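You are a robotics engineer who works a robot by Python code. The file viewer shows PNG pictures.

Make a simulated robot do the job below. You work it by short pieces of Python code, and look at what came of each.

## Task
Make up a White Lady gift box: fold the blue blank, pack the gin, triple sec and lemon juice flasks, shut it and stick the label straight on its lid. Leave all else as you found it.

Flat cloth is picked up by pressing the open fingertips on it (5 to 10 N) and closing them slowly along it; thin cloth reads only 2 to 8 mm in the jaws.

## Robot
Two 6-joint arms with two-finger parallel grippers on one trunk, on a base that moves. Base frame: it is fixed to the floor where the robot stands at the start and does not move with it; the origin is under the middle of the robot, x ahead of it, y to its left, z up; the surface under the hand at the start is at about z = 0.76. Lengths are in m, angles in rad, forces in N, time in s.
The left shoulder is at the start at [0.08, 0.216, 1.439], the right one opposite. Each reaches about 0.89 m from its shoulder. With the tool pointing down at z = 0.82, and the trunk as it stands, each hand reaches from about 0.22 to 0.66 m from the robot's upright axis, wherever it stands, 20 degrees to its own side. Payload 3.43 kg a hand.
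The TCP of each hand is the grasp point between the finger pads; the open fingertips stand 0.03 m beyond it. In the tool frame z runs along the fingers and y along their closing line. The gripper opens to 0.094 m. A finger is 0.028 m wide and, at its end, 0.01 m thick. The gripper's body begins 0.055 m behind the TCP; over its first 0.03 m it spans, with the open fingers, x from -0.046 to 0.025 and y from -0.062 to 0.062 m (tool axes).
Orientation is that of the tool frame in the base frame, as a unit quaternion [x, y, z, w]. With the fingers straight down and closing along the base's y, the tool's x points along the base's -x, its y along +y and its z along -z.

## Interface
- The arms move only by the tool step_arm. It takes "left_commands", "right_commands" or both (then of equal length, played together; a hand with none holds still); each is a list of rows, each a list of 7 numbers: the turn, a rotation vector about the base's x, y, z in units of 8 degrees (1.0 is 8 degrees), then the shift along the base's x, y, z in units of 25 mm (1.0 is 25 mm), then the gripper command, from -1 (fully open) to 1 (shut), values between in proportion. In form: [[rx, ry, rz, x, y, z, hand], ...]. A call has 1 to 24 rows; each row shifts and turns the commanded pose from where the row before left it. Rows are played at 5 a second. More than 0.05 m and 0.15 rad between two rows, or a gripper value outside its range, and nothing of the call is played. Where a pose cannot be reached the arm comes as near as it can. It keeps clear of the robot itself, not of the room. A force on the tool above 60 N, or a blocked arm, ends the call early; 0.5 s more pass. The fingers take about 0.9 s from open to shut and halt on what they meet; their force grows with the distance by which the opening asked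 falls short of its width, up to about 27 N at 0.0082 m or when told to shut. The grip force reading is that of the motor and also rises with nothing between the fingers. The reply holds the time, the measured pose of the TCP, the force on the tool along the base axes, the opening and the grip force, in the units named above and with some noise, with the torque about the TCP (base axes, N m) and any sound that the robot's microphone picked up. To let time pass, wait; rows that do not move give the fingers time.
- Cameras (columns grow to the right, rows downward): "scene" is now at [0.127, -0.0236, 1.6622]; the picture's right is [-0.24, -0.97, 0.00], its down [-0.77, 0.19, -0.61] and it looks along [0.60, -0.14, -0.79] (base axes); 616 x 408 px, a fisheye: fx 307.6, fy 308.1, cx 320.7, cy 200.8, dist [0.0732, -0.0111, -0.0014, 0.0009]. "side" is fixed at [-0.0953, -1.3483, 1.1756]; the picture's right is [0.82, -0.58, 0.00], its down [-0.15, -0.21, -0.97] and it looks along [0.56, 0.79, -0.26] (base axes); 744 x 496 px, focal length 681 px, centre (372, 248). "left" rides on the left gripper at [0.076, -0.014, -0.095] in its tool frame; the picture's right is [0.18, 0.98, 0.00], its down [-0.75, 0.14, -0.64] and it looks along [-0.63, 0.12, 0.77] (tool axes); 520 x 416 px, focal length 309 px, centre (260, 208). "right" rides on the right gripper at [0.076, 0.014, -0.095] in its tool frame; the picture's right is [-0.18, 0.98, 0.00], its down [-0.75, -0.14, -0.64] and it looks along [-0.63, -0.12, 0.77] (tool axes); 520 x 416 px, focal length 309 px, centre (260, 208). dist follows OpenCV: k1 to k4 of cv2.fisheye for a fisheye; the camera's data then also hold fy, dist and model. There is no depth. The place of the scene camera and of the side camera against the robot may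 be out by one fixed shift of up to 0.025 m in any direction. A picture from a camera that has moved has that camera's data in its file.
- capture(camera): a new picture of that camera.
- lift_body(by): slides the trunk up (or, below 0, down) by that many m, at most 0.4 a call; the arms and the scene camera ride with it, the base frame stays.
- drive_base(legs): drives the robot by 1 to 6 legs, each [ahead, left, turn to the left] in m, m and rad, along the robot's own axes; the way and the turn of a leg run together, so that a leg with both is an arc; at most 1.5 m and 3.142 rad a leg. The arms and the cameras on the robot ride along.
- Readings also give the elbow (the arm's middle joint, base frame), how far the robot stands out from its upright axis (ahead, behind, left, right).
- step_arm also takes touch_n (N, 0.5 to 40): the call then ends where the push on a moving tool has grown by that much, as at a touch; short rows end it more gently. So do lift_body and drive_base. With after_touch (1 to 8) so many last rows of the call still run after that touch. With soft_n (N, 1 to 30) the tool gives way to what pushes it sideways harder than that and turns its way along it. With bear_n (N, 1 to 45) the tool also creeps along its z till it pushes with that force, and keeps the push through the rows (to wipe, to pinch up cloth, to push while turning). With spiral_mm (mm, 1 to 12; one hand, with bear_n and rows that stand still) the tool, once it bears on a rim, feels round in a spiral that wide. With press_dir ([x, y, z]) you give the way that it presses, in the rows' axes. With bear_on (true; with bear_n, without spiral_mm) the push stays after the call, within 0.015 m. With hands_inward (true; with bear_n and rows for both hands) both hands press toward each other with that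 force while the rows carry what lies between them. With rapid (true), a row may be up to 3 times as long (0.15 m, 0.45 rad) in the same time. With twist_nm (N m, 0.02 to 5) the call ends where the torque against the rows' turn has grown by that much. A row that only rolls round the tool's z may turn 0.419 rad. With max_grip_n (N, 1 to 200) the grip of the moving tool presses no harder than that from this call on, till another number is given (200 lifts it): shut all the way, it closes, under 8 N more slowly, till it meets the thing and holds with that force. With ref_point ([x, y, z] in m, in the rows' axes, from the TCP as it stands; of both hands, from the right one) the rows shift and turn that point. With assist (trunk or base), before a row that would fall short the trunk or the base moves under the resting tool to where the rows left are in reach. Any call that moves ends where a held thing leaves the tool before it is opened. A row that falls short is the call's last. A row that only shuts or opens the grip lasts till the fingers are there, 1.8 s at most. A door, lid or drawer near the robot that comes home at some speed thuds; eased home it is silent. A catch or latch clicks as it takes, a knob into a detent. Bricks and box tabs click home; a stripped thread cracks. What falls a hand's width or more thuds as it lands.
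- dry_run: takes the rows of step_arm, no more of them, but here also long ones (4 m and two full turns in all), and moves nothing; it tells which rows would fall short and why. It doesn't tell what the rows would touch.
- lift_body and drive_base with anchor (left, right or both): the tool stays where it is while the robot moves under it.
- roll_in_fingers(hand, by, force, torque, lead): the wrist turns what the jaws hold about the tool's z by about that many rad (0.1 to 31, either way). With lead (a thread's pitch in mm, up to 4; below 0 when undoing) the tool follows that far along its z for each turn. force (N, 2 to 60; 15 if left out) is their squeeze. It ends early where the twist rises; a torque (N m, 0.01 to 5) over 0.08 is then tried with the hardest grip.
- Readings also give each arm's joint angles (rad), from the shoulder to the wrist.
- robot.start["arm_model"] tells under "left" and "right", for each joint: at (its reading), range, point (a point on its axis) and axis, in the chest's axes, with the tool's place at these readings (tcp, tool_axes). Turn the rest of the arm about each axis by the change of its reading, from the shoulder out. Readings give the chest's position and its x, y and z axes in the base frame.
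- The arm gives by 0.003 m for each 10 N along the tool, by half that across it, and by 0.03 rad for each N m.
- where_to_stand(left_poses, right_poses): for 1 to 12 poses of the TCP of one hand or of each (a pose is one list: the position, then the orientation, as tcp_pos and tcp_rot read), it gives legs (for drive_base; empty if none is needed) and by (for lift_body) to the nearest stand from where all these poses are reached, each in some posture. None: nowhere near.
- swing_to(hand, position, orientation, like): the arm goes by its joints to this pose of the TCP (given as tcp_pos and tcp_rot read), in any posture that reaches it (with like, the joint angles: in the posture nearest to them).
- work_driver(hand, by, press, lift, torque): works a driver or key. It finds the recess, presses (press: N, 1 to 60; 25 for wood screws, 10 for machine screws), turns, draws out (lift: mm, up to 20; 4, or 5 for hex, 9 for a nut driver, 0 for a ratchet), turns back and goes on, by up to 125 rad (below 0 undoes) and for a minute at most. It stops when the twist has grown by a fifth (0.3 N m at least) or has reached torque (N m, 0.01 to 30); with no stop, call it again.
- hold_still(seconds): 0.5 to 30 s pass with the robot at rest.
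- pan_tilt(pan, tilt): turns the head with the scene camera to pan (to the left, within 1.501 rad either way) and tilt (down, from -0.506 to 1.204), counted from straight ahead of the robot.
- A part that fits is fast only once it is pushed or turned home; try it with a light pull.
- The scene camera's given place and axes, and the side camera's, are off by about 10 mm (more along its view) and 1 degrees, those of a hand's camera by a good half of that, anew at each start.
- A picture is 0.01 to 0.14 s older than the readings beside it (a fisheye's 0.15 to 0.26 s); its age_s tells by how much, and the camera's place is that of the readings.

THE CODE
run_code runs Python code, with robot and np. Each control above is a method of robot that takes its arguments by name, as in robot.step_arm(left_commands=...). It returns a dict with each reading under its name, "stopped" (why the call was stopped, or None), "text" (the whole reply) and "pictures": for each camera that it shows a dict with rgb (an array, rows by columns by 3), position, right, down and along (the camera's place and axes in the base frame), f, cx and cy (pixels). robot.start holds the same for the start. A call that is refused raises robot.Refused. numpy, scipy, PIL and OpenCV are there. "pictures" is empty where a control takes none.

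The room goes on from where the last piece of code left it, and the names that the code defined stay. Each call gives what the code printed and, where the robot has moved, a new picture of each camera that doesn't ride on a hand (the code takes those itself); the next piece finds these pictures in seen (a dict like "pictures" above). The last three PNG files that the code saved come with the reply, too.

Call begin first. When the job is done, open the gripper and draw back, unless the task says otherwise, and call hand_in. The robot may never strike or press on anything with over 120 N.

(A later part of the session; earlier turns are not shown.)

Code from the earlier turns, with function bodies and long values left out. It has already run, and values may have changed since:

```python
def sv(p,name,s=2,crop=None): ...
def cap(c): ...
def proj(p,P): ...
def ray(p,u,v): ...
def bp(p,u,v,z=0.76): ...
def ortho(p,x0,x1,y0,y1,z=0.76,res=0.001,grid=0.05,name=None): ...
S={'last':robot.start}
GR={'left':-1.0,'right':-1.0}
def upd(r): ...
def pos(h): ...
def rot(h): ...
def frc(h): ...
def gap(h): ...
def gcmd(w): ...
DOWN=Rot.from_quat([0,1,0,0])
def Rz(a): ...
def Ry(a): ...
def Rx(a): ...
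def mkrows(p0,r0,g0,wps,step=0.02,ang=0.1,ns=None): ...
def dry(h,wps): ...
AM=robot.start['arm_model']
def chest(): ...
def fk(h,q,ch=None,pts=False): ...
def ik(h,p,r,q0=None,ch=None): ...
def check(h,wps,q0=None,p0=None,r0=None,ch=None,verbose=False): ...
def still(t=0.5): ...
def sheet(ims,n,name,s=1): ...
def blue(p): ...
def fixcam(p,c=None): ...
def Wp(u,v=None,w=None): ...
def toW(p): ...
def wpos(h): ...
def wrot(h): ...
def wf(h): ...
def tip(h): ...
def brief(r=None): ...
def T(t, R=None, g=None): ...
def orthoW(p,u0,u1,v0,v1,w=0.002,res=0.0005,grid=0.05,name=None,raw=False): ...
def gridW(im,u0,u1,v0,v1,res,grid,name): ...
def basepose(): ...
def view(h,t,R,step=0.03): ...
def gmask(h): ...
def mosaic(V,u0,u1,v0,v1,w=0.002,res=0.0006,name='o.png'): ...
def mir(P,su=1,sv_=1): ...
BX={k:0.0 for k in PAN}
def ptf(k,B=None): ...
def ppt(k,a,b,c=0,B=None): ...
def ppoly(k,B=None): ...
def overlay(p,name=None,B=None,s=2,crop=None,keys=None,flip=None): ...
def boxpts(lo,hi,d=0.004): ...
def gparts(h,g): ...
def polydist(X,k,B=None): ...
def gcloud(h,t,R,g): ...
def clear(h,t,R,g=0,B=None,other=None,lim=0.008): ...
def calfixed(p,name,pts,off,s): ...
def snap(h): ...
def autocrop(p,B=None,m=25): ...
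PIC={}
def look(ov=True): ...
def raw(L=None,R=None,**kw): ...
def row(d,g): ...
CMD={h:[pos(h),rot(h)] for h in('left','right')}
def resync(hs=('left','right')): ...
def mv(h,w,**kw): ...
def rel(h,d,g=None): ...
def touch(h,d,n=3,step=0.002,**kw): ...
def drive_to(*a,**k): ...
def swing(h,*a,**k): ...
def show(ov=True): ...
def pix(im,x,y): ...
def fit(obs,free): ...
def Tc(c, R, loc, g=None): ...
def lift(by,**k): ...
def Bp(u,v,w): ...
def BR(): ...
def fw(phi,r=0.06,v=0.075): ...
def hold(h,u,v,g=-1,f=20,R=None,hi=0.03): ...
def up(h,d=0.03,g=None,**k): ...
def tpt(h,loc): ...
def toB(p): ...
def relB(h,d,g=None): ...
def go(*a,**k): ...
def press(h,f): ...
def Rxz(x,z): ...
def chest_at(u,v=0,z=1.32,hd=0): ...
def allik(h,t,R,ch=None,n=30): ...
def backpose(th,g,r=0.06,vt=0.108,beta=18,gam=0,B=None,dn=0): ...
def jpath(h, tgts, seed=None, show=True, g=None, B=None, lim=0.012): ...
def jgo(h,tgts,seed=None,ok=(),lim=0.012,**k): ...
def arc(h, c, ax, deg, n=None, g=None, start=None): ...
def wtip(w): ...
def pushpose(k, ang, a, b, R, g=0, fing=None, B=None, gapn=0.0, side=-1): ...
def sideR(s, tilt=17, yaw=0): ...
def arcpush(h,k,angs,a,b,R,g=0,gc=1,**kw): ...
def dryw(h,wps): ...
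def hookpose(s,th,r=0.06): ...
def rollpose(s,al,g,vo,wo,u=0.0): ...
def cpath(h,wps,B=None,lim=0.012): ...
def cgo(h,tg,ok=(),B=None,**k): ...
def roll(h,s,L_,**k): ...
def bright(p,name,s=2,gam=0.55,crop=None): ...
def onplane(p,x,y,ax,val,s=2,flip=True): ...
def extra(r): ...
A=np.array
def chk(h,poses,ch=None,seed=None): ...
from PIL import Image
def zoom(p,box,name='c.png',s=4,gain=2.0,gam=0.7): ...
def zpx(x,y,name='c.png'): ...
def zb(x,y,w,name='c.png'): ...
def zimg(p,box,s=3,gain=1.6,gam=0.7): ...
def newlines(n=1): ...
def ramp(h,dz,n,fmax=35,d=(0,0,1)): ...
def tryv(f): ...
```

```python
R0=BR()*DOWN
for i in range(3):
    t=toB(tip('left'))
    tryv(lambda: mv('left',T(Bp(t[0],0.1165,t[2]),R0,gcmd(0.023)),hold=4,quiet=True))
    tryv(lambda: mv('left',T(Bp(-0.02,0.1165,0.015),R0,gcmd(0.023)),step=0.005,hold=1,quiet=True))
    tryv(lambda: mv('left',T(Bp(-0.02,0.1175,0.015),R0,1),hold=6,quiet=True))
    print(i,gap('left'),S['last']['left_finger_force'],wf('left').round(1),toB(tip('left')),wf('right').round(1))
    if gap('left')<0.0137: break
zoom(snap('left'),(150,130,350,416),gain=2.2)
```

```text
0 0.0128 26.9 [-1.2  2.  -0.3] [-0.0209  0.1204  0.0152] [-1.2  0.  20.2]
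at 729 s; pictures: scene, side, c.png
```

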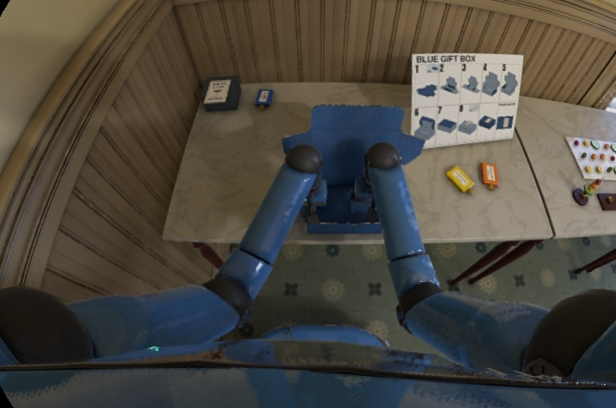

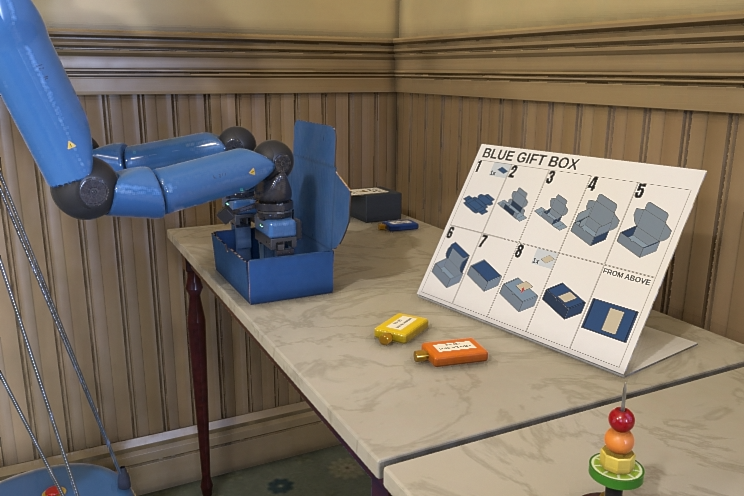

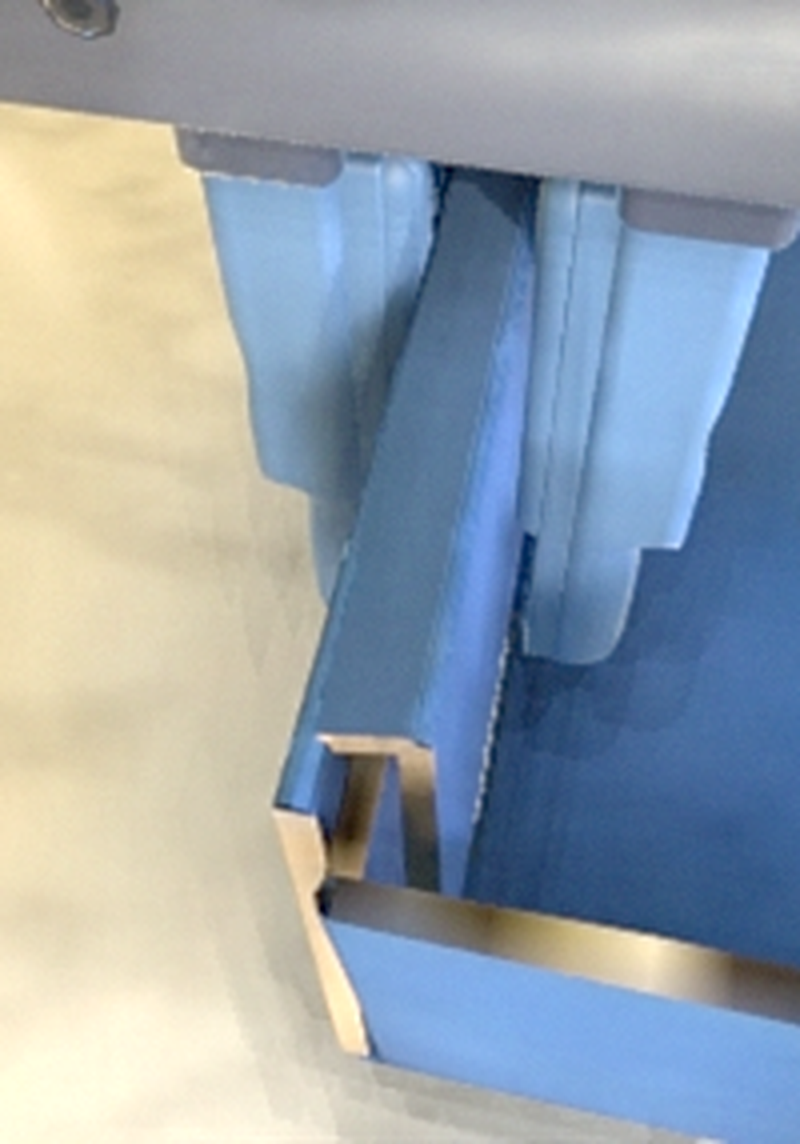

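```python
mv('left',rel('left',[0,0.0015,0]),hold=1,quiet=True)
ramp('left',-0.002,7,25)
ims=[zimg(snap('left'),(190,250,310,400),s=4)]
for f in (17,13):
    tryv(lambda: mv('left',rel('left',[0,0,0]),hold=5,quiet=True,max_grip_n=f))
    print(f,gap('left'),S['last']['left_finger_force'],wf('left').round(1),toB(tip('left')))
    ims.append(zimg(snap('left'),(190,250,310,400),s=4))
Image.fromarray(np.hstack(ims)).save('e.png')
```

```text
0 [-3.1 -1.   3.8] [-0.0209  0.1204  0.0152]
1 [-5.   0.5 11. ] [-0.0208  0.1203  0.0152]
2 [-5.4  1.6 14.6] [-0.0208  0.1202  0.0152]
3 [-6.5  1.1 19.2] [-0.0207  0.1202  0.0152]
4 [-7.4  2.5 20.9] [-0.0207  0.1202  0.0152]
5 [-7.6  3.6 25.4] [-0.0207  0.1202  0.0152]
  >> heard: click, click
17 0.0139 15.7 [-5.1  2.7 19.8] [-0.0206  0.1191  0.0122]
13 0.0139 13.5 [-4.7  2.7 17.7] [-0.0196  0.1197  0.0117]
at 737 s; pictures: scene, side, e.png
```

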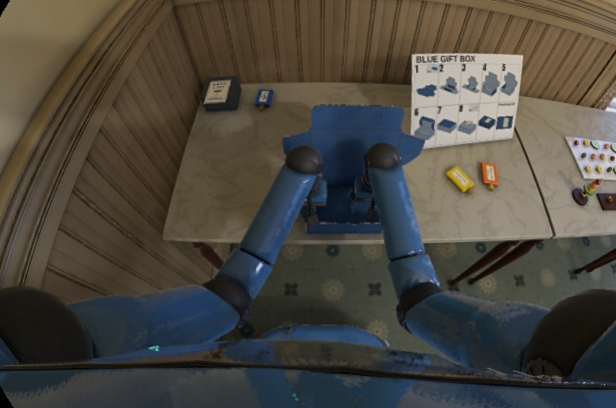

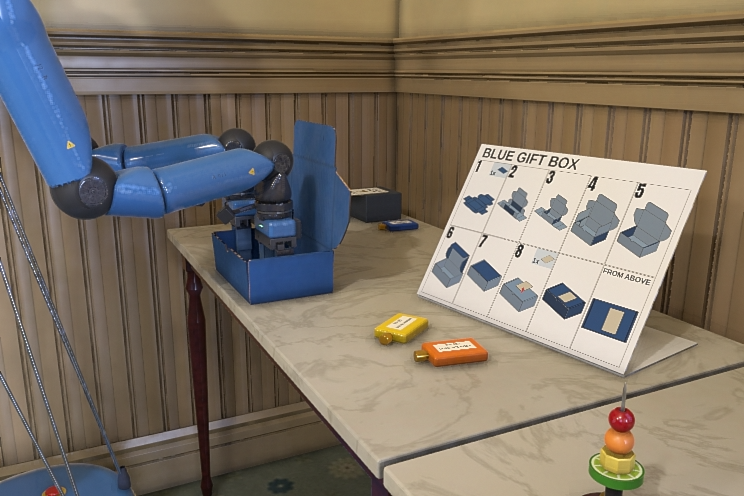

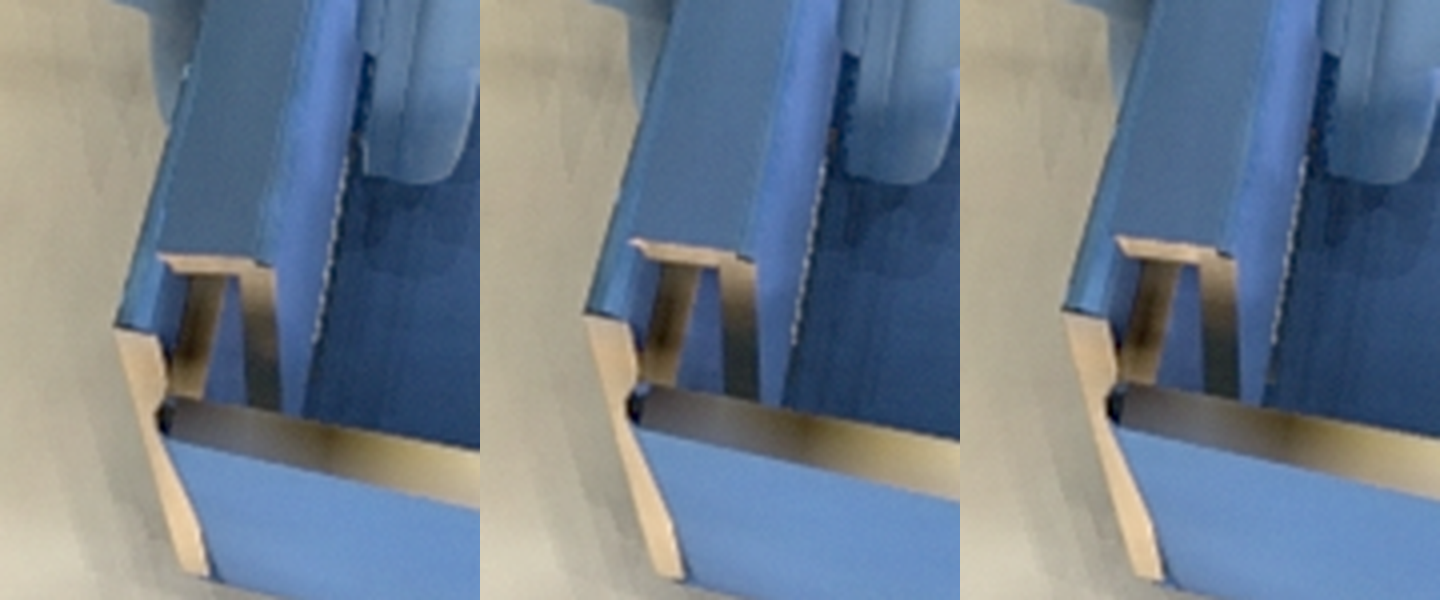

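```python
mv('left',rel('left',[0,0,0.004]),hold=2,quiet=True)
mv('left',T(*wtip(CMD['left']),gcmd(0.026)),hold=5,quiet=True)
BX.update(sL=90,spL=90,inL=90,efL=90,ebL=90)
mv('left',T(Bp(-0.02,0.114,0.014),R0,gcmd(0.05)),step=0.003,hold=4,quiet=True,max_grip_n=200)
ims=[zimg(snap('left'),(130,200,330,416),s=4)]
mv('left',T(Bp(-0.02,0.114,0.095),Ry(-4)*R0,gcmd(0.05)),step=0.012,hold=1,quiet=True)
mv('left',T(Bp(0.0,0.118,0.093),Ry(-4)*R0,1),step=0.012,hold=4,quiet=True)
print(S['last']['left_joint angles'])
mv('left',T(Bp(0.0,0.118,0.085),Ry(-2)*R0,1),step=0.005,hold=2,quiet=True)
ramp('left',-0.002,10,26)
still(3)
Image.fromarray(np.hstack(ims)).save('e.png')
```

```text
[-0.447, 0.319, 0.0, 1.656, -0.035, -1.916, 0.438]
0 [ 0.2  0.  -0.1] [0.0004 0.1192 0.084 ]
1 [0.9 0.7 1.6] [-0.0004  0.1187  0.0811]
  >> heard: click, click
2 [ 0.5 -0.7  7.3] [-0.0004  0.1187  0.0808]
3 [ 1.1 -0.6  9.3] [-0.0004  0.1187  0.0807]
4 [-0.1 -0.1 13.5] [0.0001 0.1176 0.0797]
5 [-0.7 -0.2 17.3] [0.0001 0.1173 0.0795]
6 [-1.6 -0.3 18.4] [-0.      0.1173  0.0793]
7 [-1.9  0.4 26.5] [0.0003 0.1164 0.0799]
at 756 s; pictures: scene, side, e.png
```

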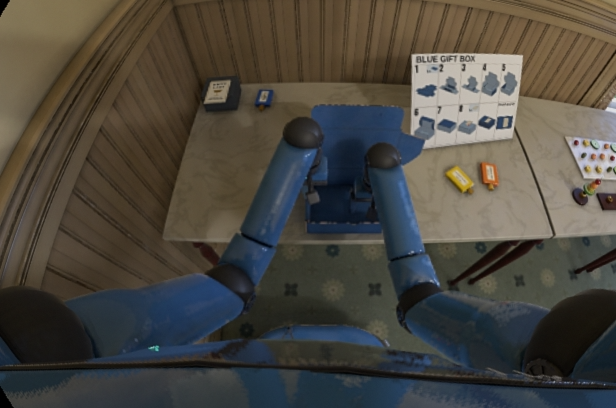

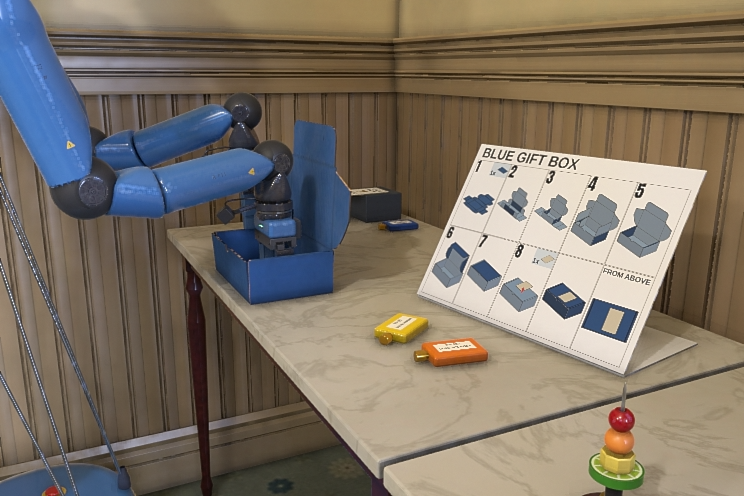

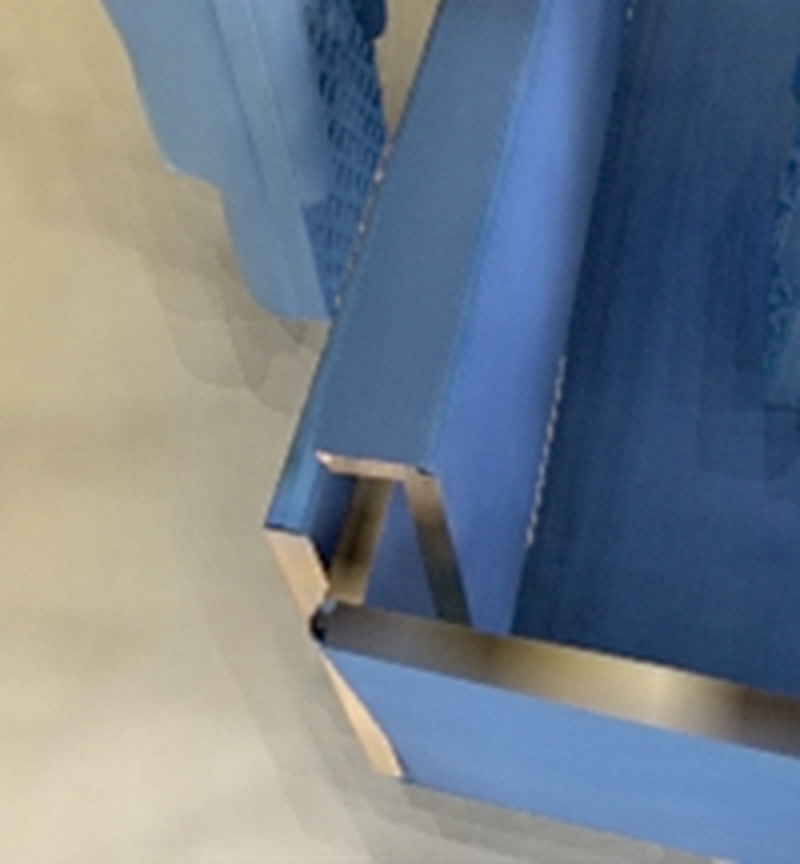

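```python
ramp('left',-0.002,3,33)
still(3)
mv('left',T(Bp(0.0,0.118,0.088),Ry(-2)*R0,1),step=0.002,hold=2,quiet=True)
still(5)
mv('left',T(Bp(0.0,0.118,0.083),Ry(-2)*R0,1),step=0.005,hold=2,quiet=True)
ramp('left',-0.002,10,20)
```

```text
0 [-2.  -0.1 28.1] [0.0003 0.1164 0.0797]
1 [-0.6  1.2 32.1] [0.0003 0.1164 0.0796]
2 [-3.1  0.9 36.8] [0.0004 0.1163 0.0794]
0 [0.6 0.1 0.1] [-0.0004  0.1194  0.0806]
1 [ 0.5 -1.   1.5] [-0.0008  0.1197  0.0801]
2 [-0.7  0.9  8.4] [-0.0004  0.1188  0.0802]
3 [-3.3  0.7 11.9] [-0.0004  0.119   0.0801]
4 [-2.9 -0.4 15.7] [-0.0003  0.1187  0.0801]
5 [-1.9  0.5 20.3] [-0.0003  0.1185  0.08  ]
at 777 s; pictures: scene, side
```

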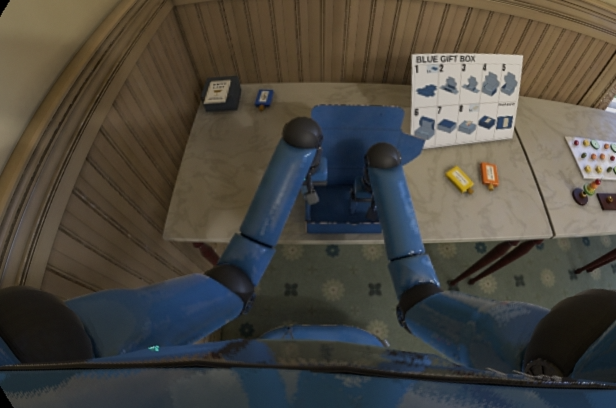

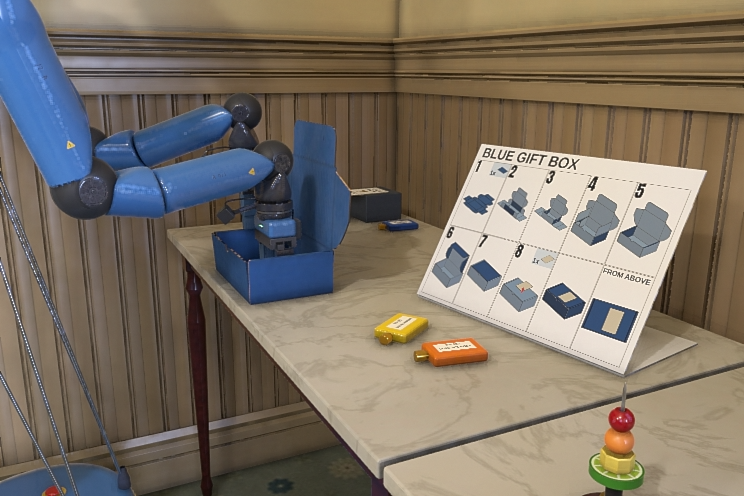

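```python
mv('left',T(Bp(0.0,0.118,0.095),Ry(-5)*R0,1),step=0.003,hold=1,quiet=True)
mv('left',T(Bp(-0.03,0.10,0.10),Ry(-12)*R0,gcmd(0.08)),step=0.012,hold=3,quiet=True)
pL=snap('left')
cgo('left',[(A([-0.06,0.17,0.12]),Ry(-25)*DOWN,gcmd(0.08))],step=0.015)
up('right',0.02)
cgo('right',[(Bp(-0.01,-0.049,0.06),Ry(-5)*R0,gcmd(0.08)),(Bp(-0.01,-0.049,0.11),Ry(-15)*R0,gcmd(0.08))],step=0.012,hold=2)
look()
zoom(pL,(100,130,420,416),s=3,gain=2.2,name='s.png')
```

```text
cpath left {}
cpath right {'f--spR': 12, 'f--inR': 12}
at 786 s; pictures: scene, side, h.png, d.png, s.png
```

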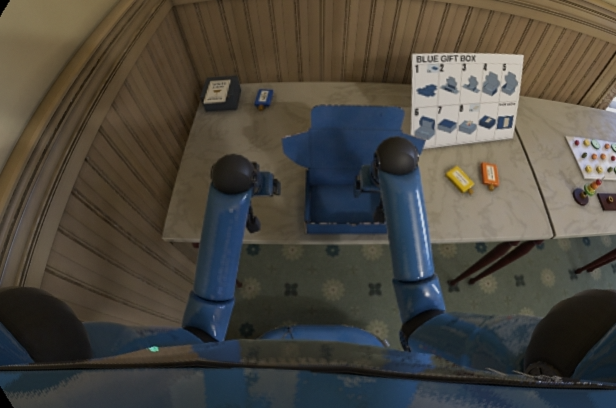

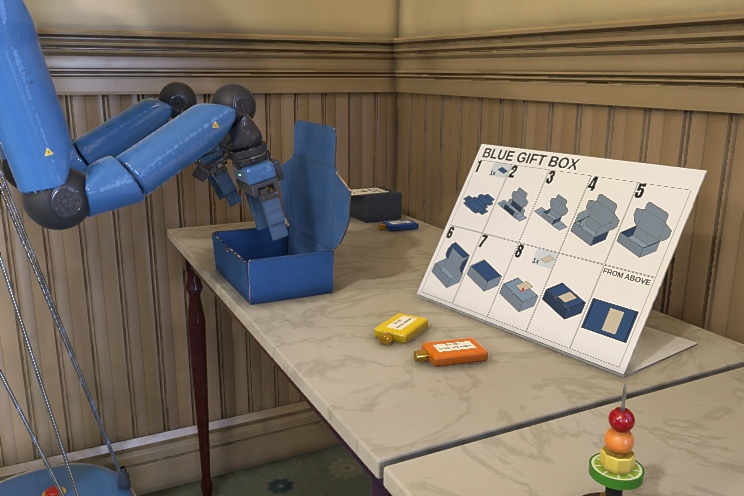

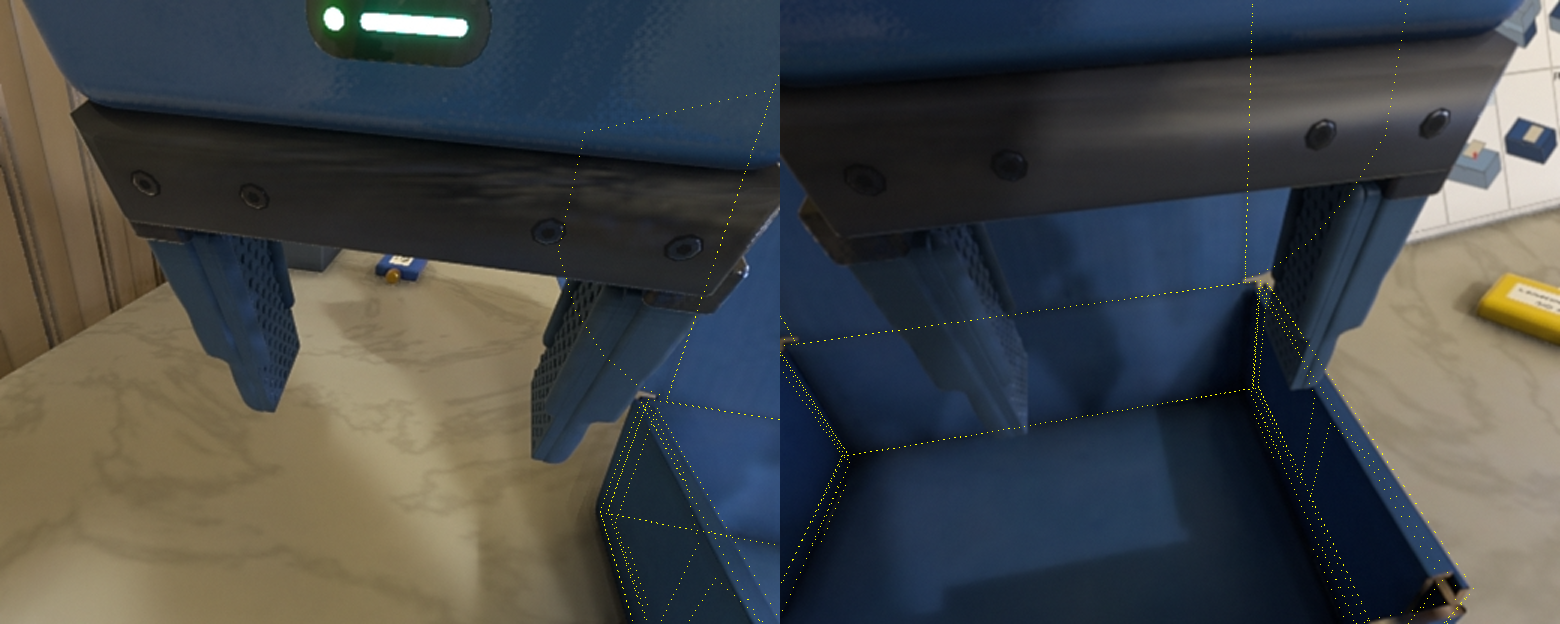

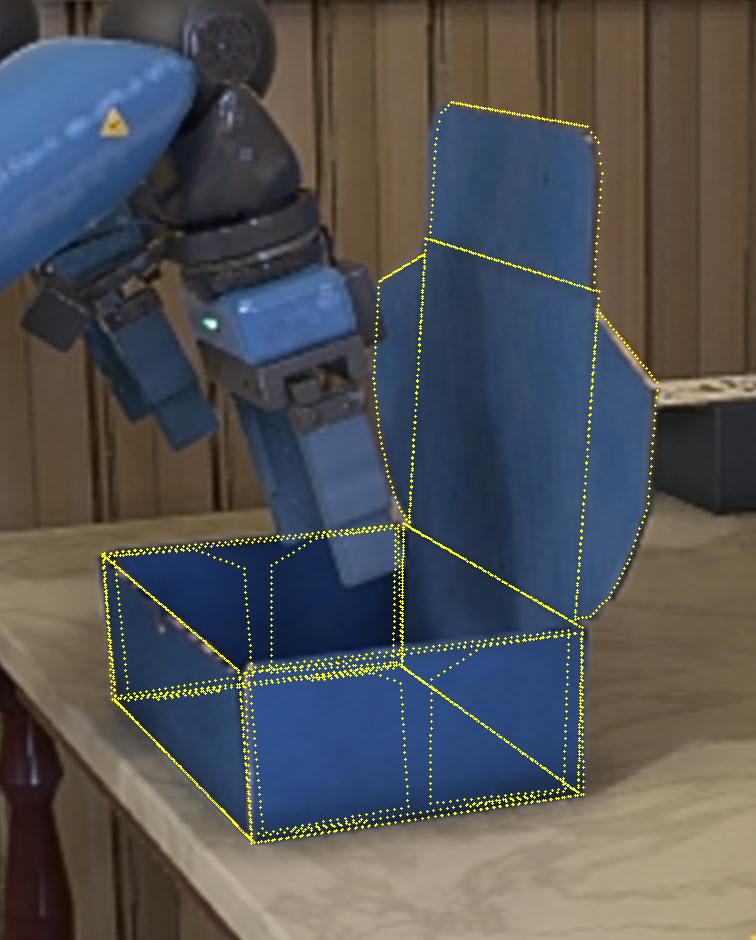

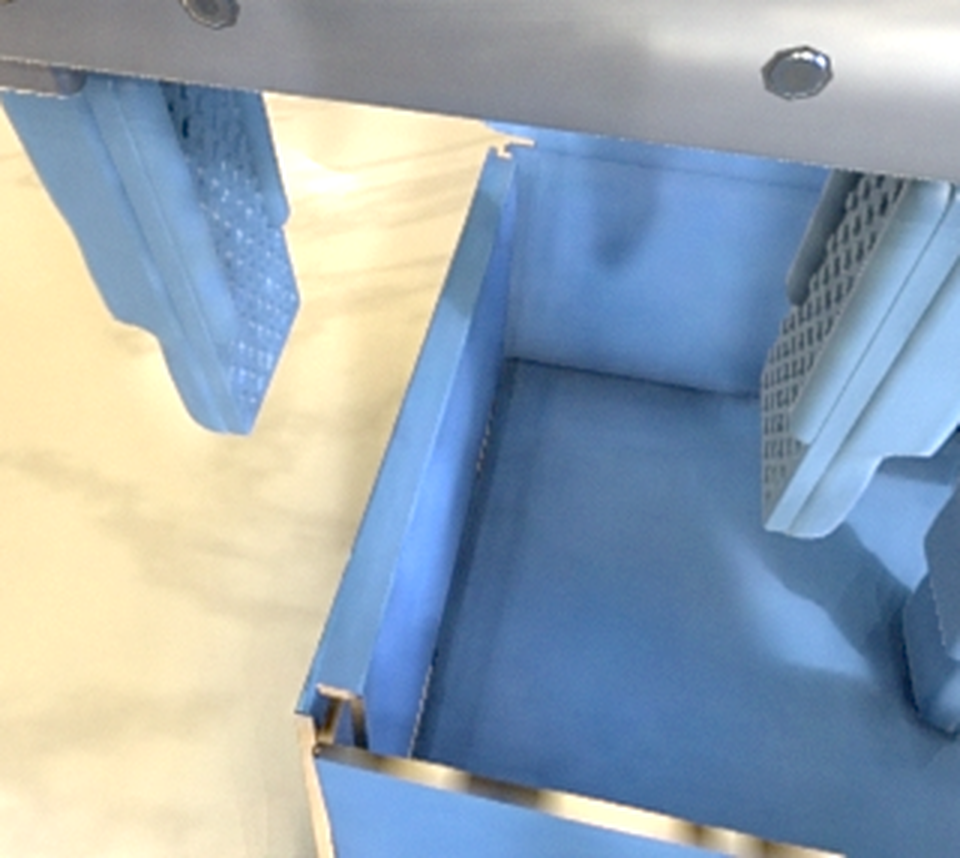

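```python
for ub in (-0.46,-0.42,-0.38):
  for z in (1.12,1.2,1.28):
    c=chest_at(ub,0.0,z); out=[]
    for tl in (20,30,40):
        p,r,_=T(A([0.395,0.225,0.012]),Ry(-tl)*DOWN); q,e=ik('left',p,r,A([0,0.9,0,0.8,0,-1.2,0]),c); out.append((tl,q[[1,3,5]].round(2).tolist(),round(e,3)))
    print(ub,z,out)
print(robot.where_to_stand(left_poses=[[float(x) for x in np.r_[T(A([0.395,0.225,0.012]),Ry(-28)*DOWN)[0],T(A([0.395,0.225,0.012]),Ry(-28)*DOWN)[1].as_quat()]]])['text'])
print(S['last']['stands out'])
print(AM['left'].keys()); print(np.round(fk('left',A(S['last']['left_joint angles']),pts=True),3), S['last']['chest position'])
```

```text
-0.46 1.12 [(20, [1.28, 0.22, -1.09], np.float64(0.017)), (30, [1.09, 0.57, -1.13], np.float64(0.0)), (40, [0.9, 0.88, -1.08], np.float64(0.0))]
-0.46 1.2 [(20, [1.16, 0.22, -0.93], np.float64(0.032)), (30, [1.13, 0.22, -0.8], np.float64(0.009)), (40, [0.91, 0.6, -0.81], np.float64(0.0))]
-0.46 1.28 [(20, [1.05, 0.22, -0.77], np.float64(0.056)), (30, [1.02, 0.22, -0.63], np.float64(0.036)), (40, [0.98, 0.22, -0.46], np.float64(0.02))]
-0.42 1.12 [(20, [1.07, 0.66, -1.38], np.float64(0.0)), (30, [0.88, 0.98, -1.34], np.float64(0.0)), (40, [0.75, 1.17, -1.22], np.float64(0.0))]
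-0.42 1.2 [(20, [1.16, 0.22, -1.02], np.float64(0.002)), (30, [0.86, 0.78, -1.11], np.float64(0.0)), (40, [0.71, 0.98, -1.0], np.float64(0.0))]
-0.42 1.28 [(20, [1.04, 0.22, -0.84], np.float64(0.026)), (30, [1.01, 0.22, -0.69], np.float64(0.004)), (40, [0.77, 0.62, -0.69], np.float64(0.0))]
-0.38 1.12 [(20, [0.88, 1.03, -1.57], np.float64(0.0)), (30, [0.75, 1.25, -1.47], np.float64(0.0)), (40, [0.62, 1.39, -1.32], np.float64(0.0))]
-0.38 1.2 [(20, [0.84, 0.86, -1.36], np.float64(0.0)), (30, [0.69, 1.09, -1.26], np.float64(0.0)), (40, [0.57, 1.23, -1.1], np.float64(0.0))]
-0.38 1.28 [(20, [0.92, 0.46, -1.03], np.float64(0.0)), (30, [0.7, 0.82, -1.0], np.float64(0.0)), (40, [0.57, 0.98, -0.85], np.float64(0.0))]
legs: [[0.225, 0.0, 0.0]]
by: -0.3
[0.516, 0.368, 0.374, 0.379]
dict_keys(['at', 'range', 'point', 'axis', 'slides', 'tcp', 'tool_axes'])
[[0.095 0.162 1.43 ]
 [0.095 0.162 1.328]
 [0.094 0.162 1.219]
 [0.126 0.149 0.965]
 [0.225 0.108 0.984]
 [0.397 0.037 1.093]
 [0.426 0.033 1.029]
 [0.482 0.024 0.907]] [-0.0154, -0.0398, 1.3277]
at 786 s; pictures: scene, side
```

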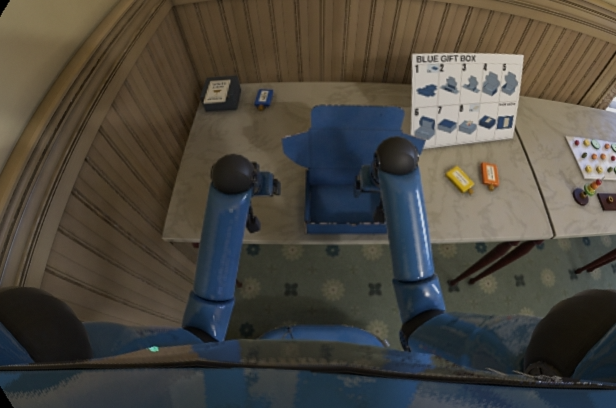

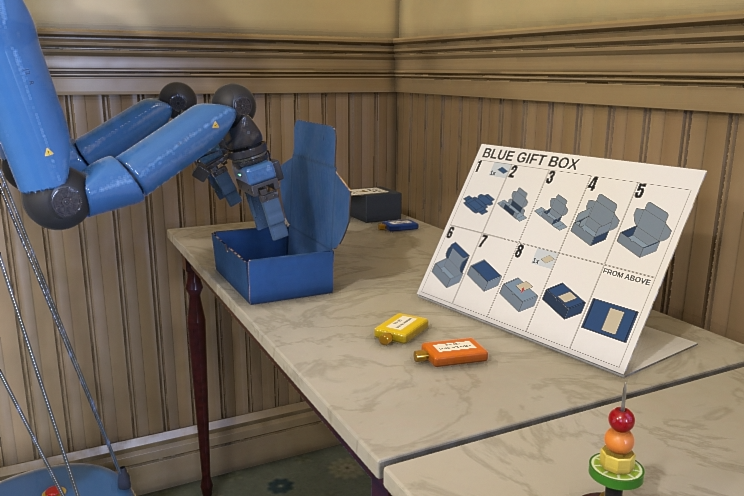

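```python
p=PIC['side']; ub,vb,_=basepose(); c0=Wp(ub,vb,0)
n=p['along'].copy(); n[2]=0; n/=np.linalg.norm(n); rt=np.array([n[1],-n[0],0])
for x,y in [(0,170),(40,270),(80,372),(122,478)]:
    d=ray(p,x,y); t=((c0-p['position'])@n)/(d@n); P=p['position']+d*t
    print((x,y),'radial %.3f z %.3f'%((P-c0)@rt,P[2]))
sv(p,'c.png',3,(0,100,300,496))
```

```text
(0, 170) radial 0.076 z 0.991
(40, 270) radial 0.122 z 0.820
(80, 372) radial 0.171 z 0.632
(122, 478) radial 0.228 z 0.419
at 786 s; pictures: c.png
```

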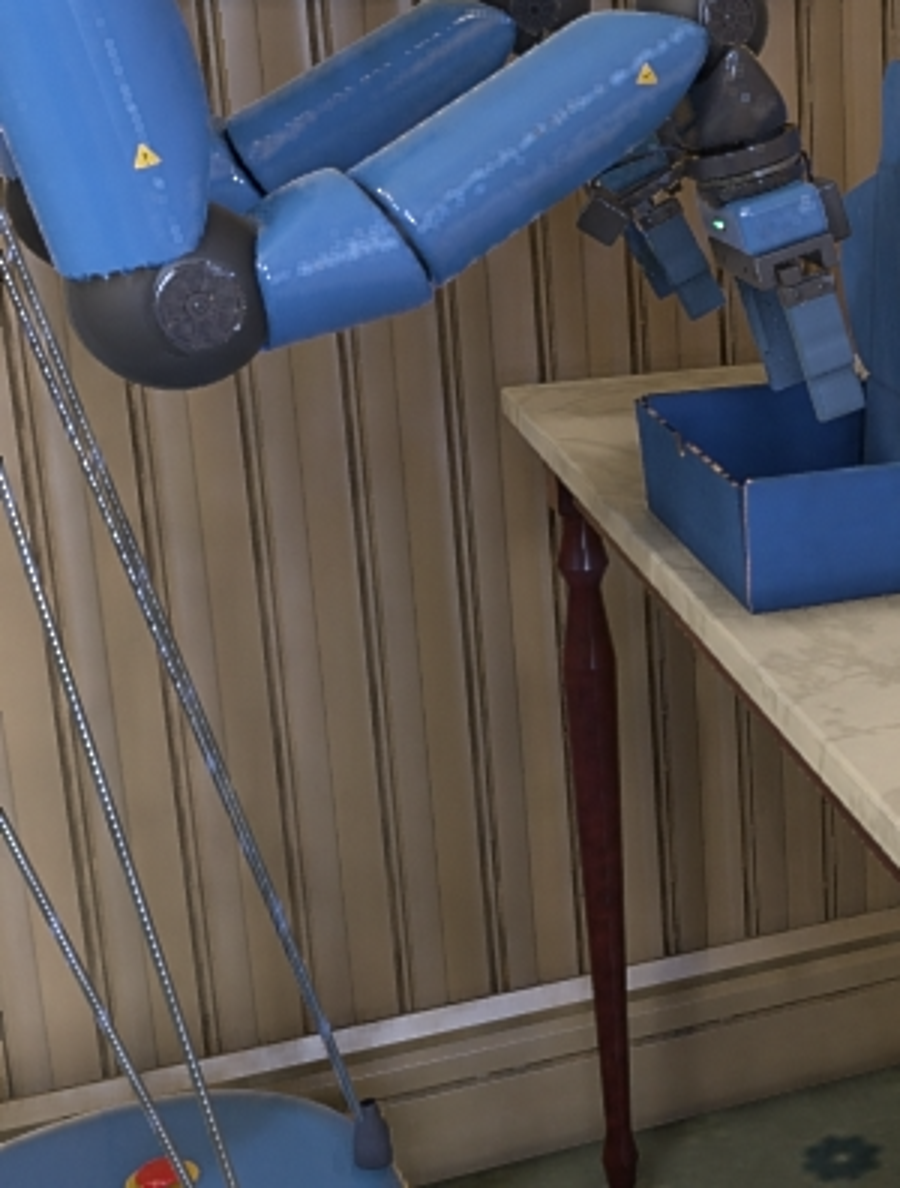

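```python
tR=(A([-0.12,-0.33,0.27]),Rz(-10)*Ry(-55)*DOWN); tL=(A([-0.05,0.235,0.255]),Ry(-45)*DOWN)
chk('right',[(A([-0.09,-0.16,0.16]),Ry(-28)*DOWN),tR]); chk('left',[tL])
cgo('right',[(A([-0.09,-0.16,0.16]),Ry(-28)*DOWN,-1),(*tR,-1)],step=0.025)
cgo('left',[(*tL,gcmd(0.09))],step=0.025)
print(tip('left'),tip('right'),S['last']['left_elbow'],S['last']['right_elbow'])
```

```text
[-0.09 -0.16  0.16] [-0.09 -0.11  0.    2.33 -0.05 -1.74  0.08] 0.0000 wrist v -0.160
[-0.12 -0.33  0.27] [ 0.62 -0.25  0.    2.57  0.38 -1.42 -0.33] 0.0119 wrist v -0.297
[-0.05   0.235  0.255] [-0.04 -0.03  0.    2.47 -0.03 -1.65  0.02] 0.0000 wrist v 0.235
cpath right {}
CHECK right row 7 / 10 p [ 0.3524 -0.4079  1.0184] q [ 0.37 -0.25  0.    2.57  0.17 -1.51 -0.18] err 0.0026
Traceback (most recent call last):
  File "code20", line 29, in mv
    def mv(h,w,**kw): return go(**{h[0].upper():w},**kw)
                             ~~^^^^^^^^^^^^^^^^^^^^^^^^^
  File "code34", line 4, in go
    try: r=_go3(*a,**k)
           ~~~~^^^^^^^^
  File "code23", line 11, in go
    r=_go2(*a,**k)
  File "code20", line 9, in go
    if not check(h,w): raise RuntimeError('unreachable')
                       ^^^^^^^^^^^^^^^^^^^^^^^^^^^^^^^^^
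RuntimeError: unreachable
at 786 s; pictures: none, as the robot has not moved
```

```python
tR=(A([-0.055,-0.36,0.28]),Rz(-15)*Ry(-50)*DOWN)
chk('right',[(A([-0.07,-0.17,0.15]),Ry(-25)*DOWN),(A([-0.06,-0.30,0.20]),Rz(-10)*Ry(-38)*DOWN),tR])
cgo('right',[(A([-0.07,-0.17,0.15]),Ry(-25)*DOWN,-1),(A([-0.06,-0.30,0.20]),Rz(-10)*Ry(-38)*DOWN,-1),(*tR,-1)],step=0.025)
cgo('left',[(*tL,gcmd(0.09))],step=0.025)
print(tip('left'),tip('right'),toW(S['last']['left_elbow']),toW(S['last']['right_elbow']))
look(False)
```

```text
[-0.07 -0.17  0.15] [-0.05 -0.03  0.    2.24 -0.02 -1.77  0.05] 0.0000 wrist v -0.170
[-0.06 -0.3   0.2 ] [ 0.32 -0.05  0.    2.34  0.09 -1.63 -0.11] 0.0000 wrist v -0.275
[-0.055 -0.36   0.28 ] [ 0.49  0.03  0.    2.44  0.17 -1.6  -0.14] 0.0000 wrist v -0.313
cpath right {}
cpath left {}
[-0.052   0.2348  0.2566] [-0.0557 -0.3614  0.2766] [-0.4509  0.2446  0.2044] [-0.4347 -0.2072  0.2073]
at 791 s; pictures: scene, side, h.png, s.png, d.png
```

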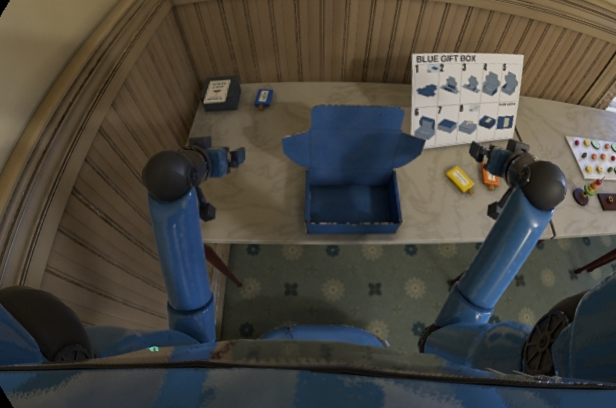

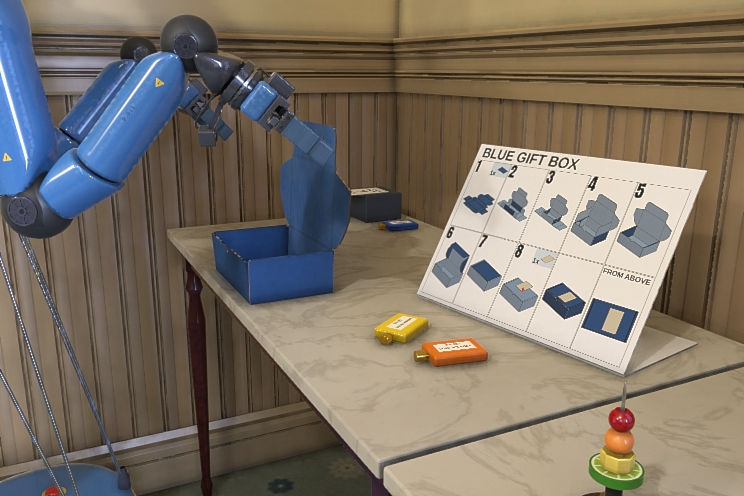

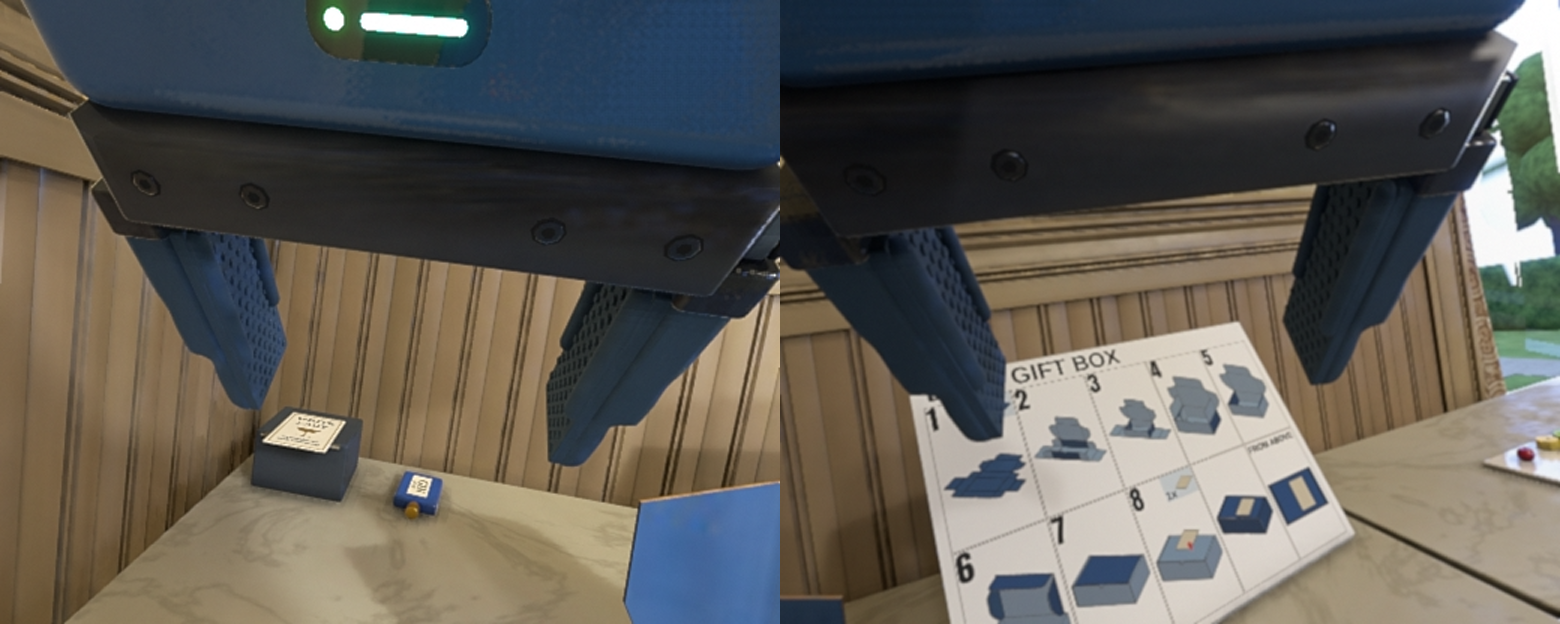

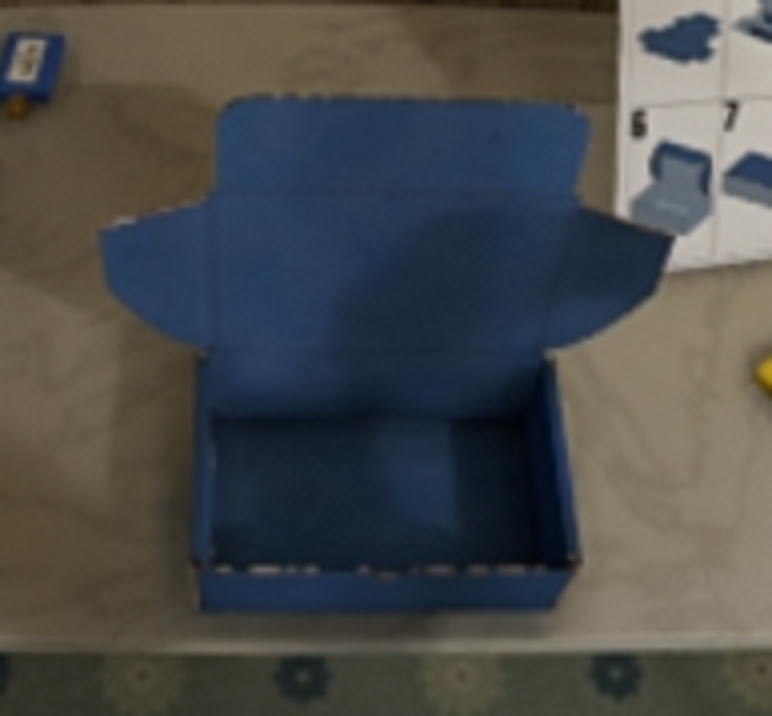

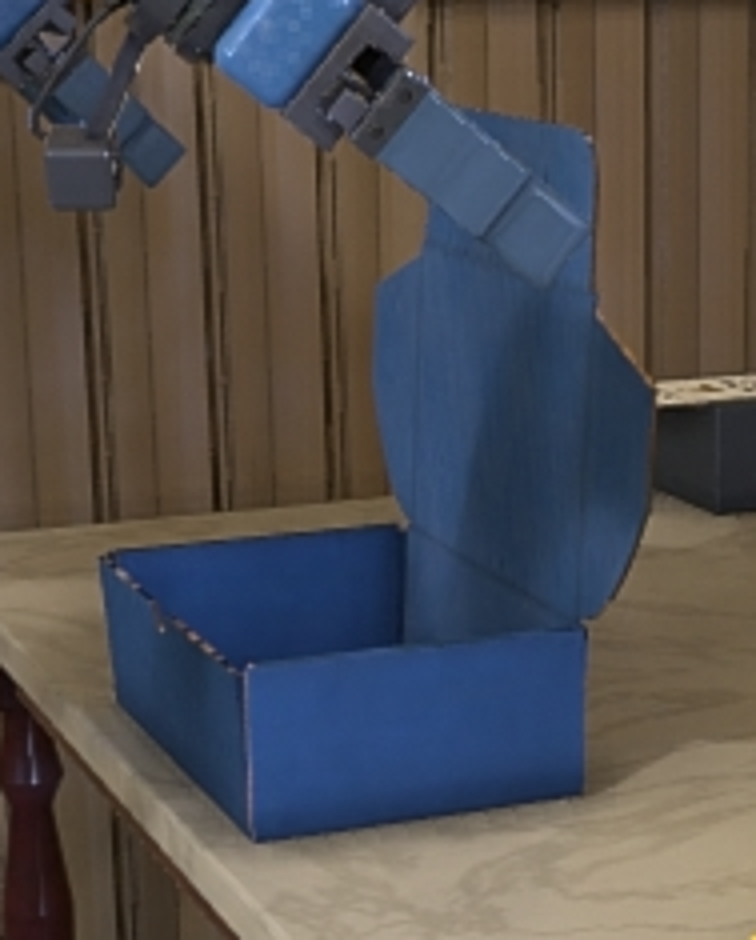

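```python
drive_to(-0.42,0.02,0)
print(basepose(),tip('left'),tip('right'))
lift(1.21-S['last']['chest position'][2])
print(tip('left'),tip('right'),toW(S['last']['left_elbow']),toW(S['last']['right_elbow']))
tg=(A([0.30,0.225,0.12]),Ry(-20)*DOWN); chk('left',[tg])
cgo('left',[(*tg,gcmd(0.09))],step=0.025,hold=3)
look(False)
zoom(PIC['left'],(100,130,420,416),s=3,gain=1.2,gam=0.9,name='s.png')
```

```text
base [-0.422  0.021  0.814] None
(np.float64(-0.42223978569172826), np.float64(0.020561453718144662), np.float64(0.8139993091423108)) [0.0766 0.2275 0.2564] [ 0.0739 -0.3664  0.2773]
chest [0.1123, -0.0671, 1.2107] None
[0.0796 0.2268 0.1396] [ 0.0758 -0.3688  0.1625] [-0.3197  0.2361  0.0876] [-0.2986 -0.2147  0.0887]
[0.3   0.225 0.12 ] [-0.03  0.75  0.    1.36 -0.01 -1.76  0.02] 0.0000 wrist v 0.225
cpath left {}
at 798 s; pictures: scene, side, h.png, d.png, s.png
```

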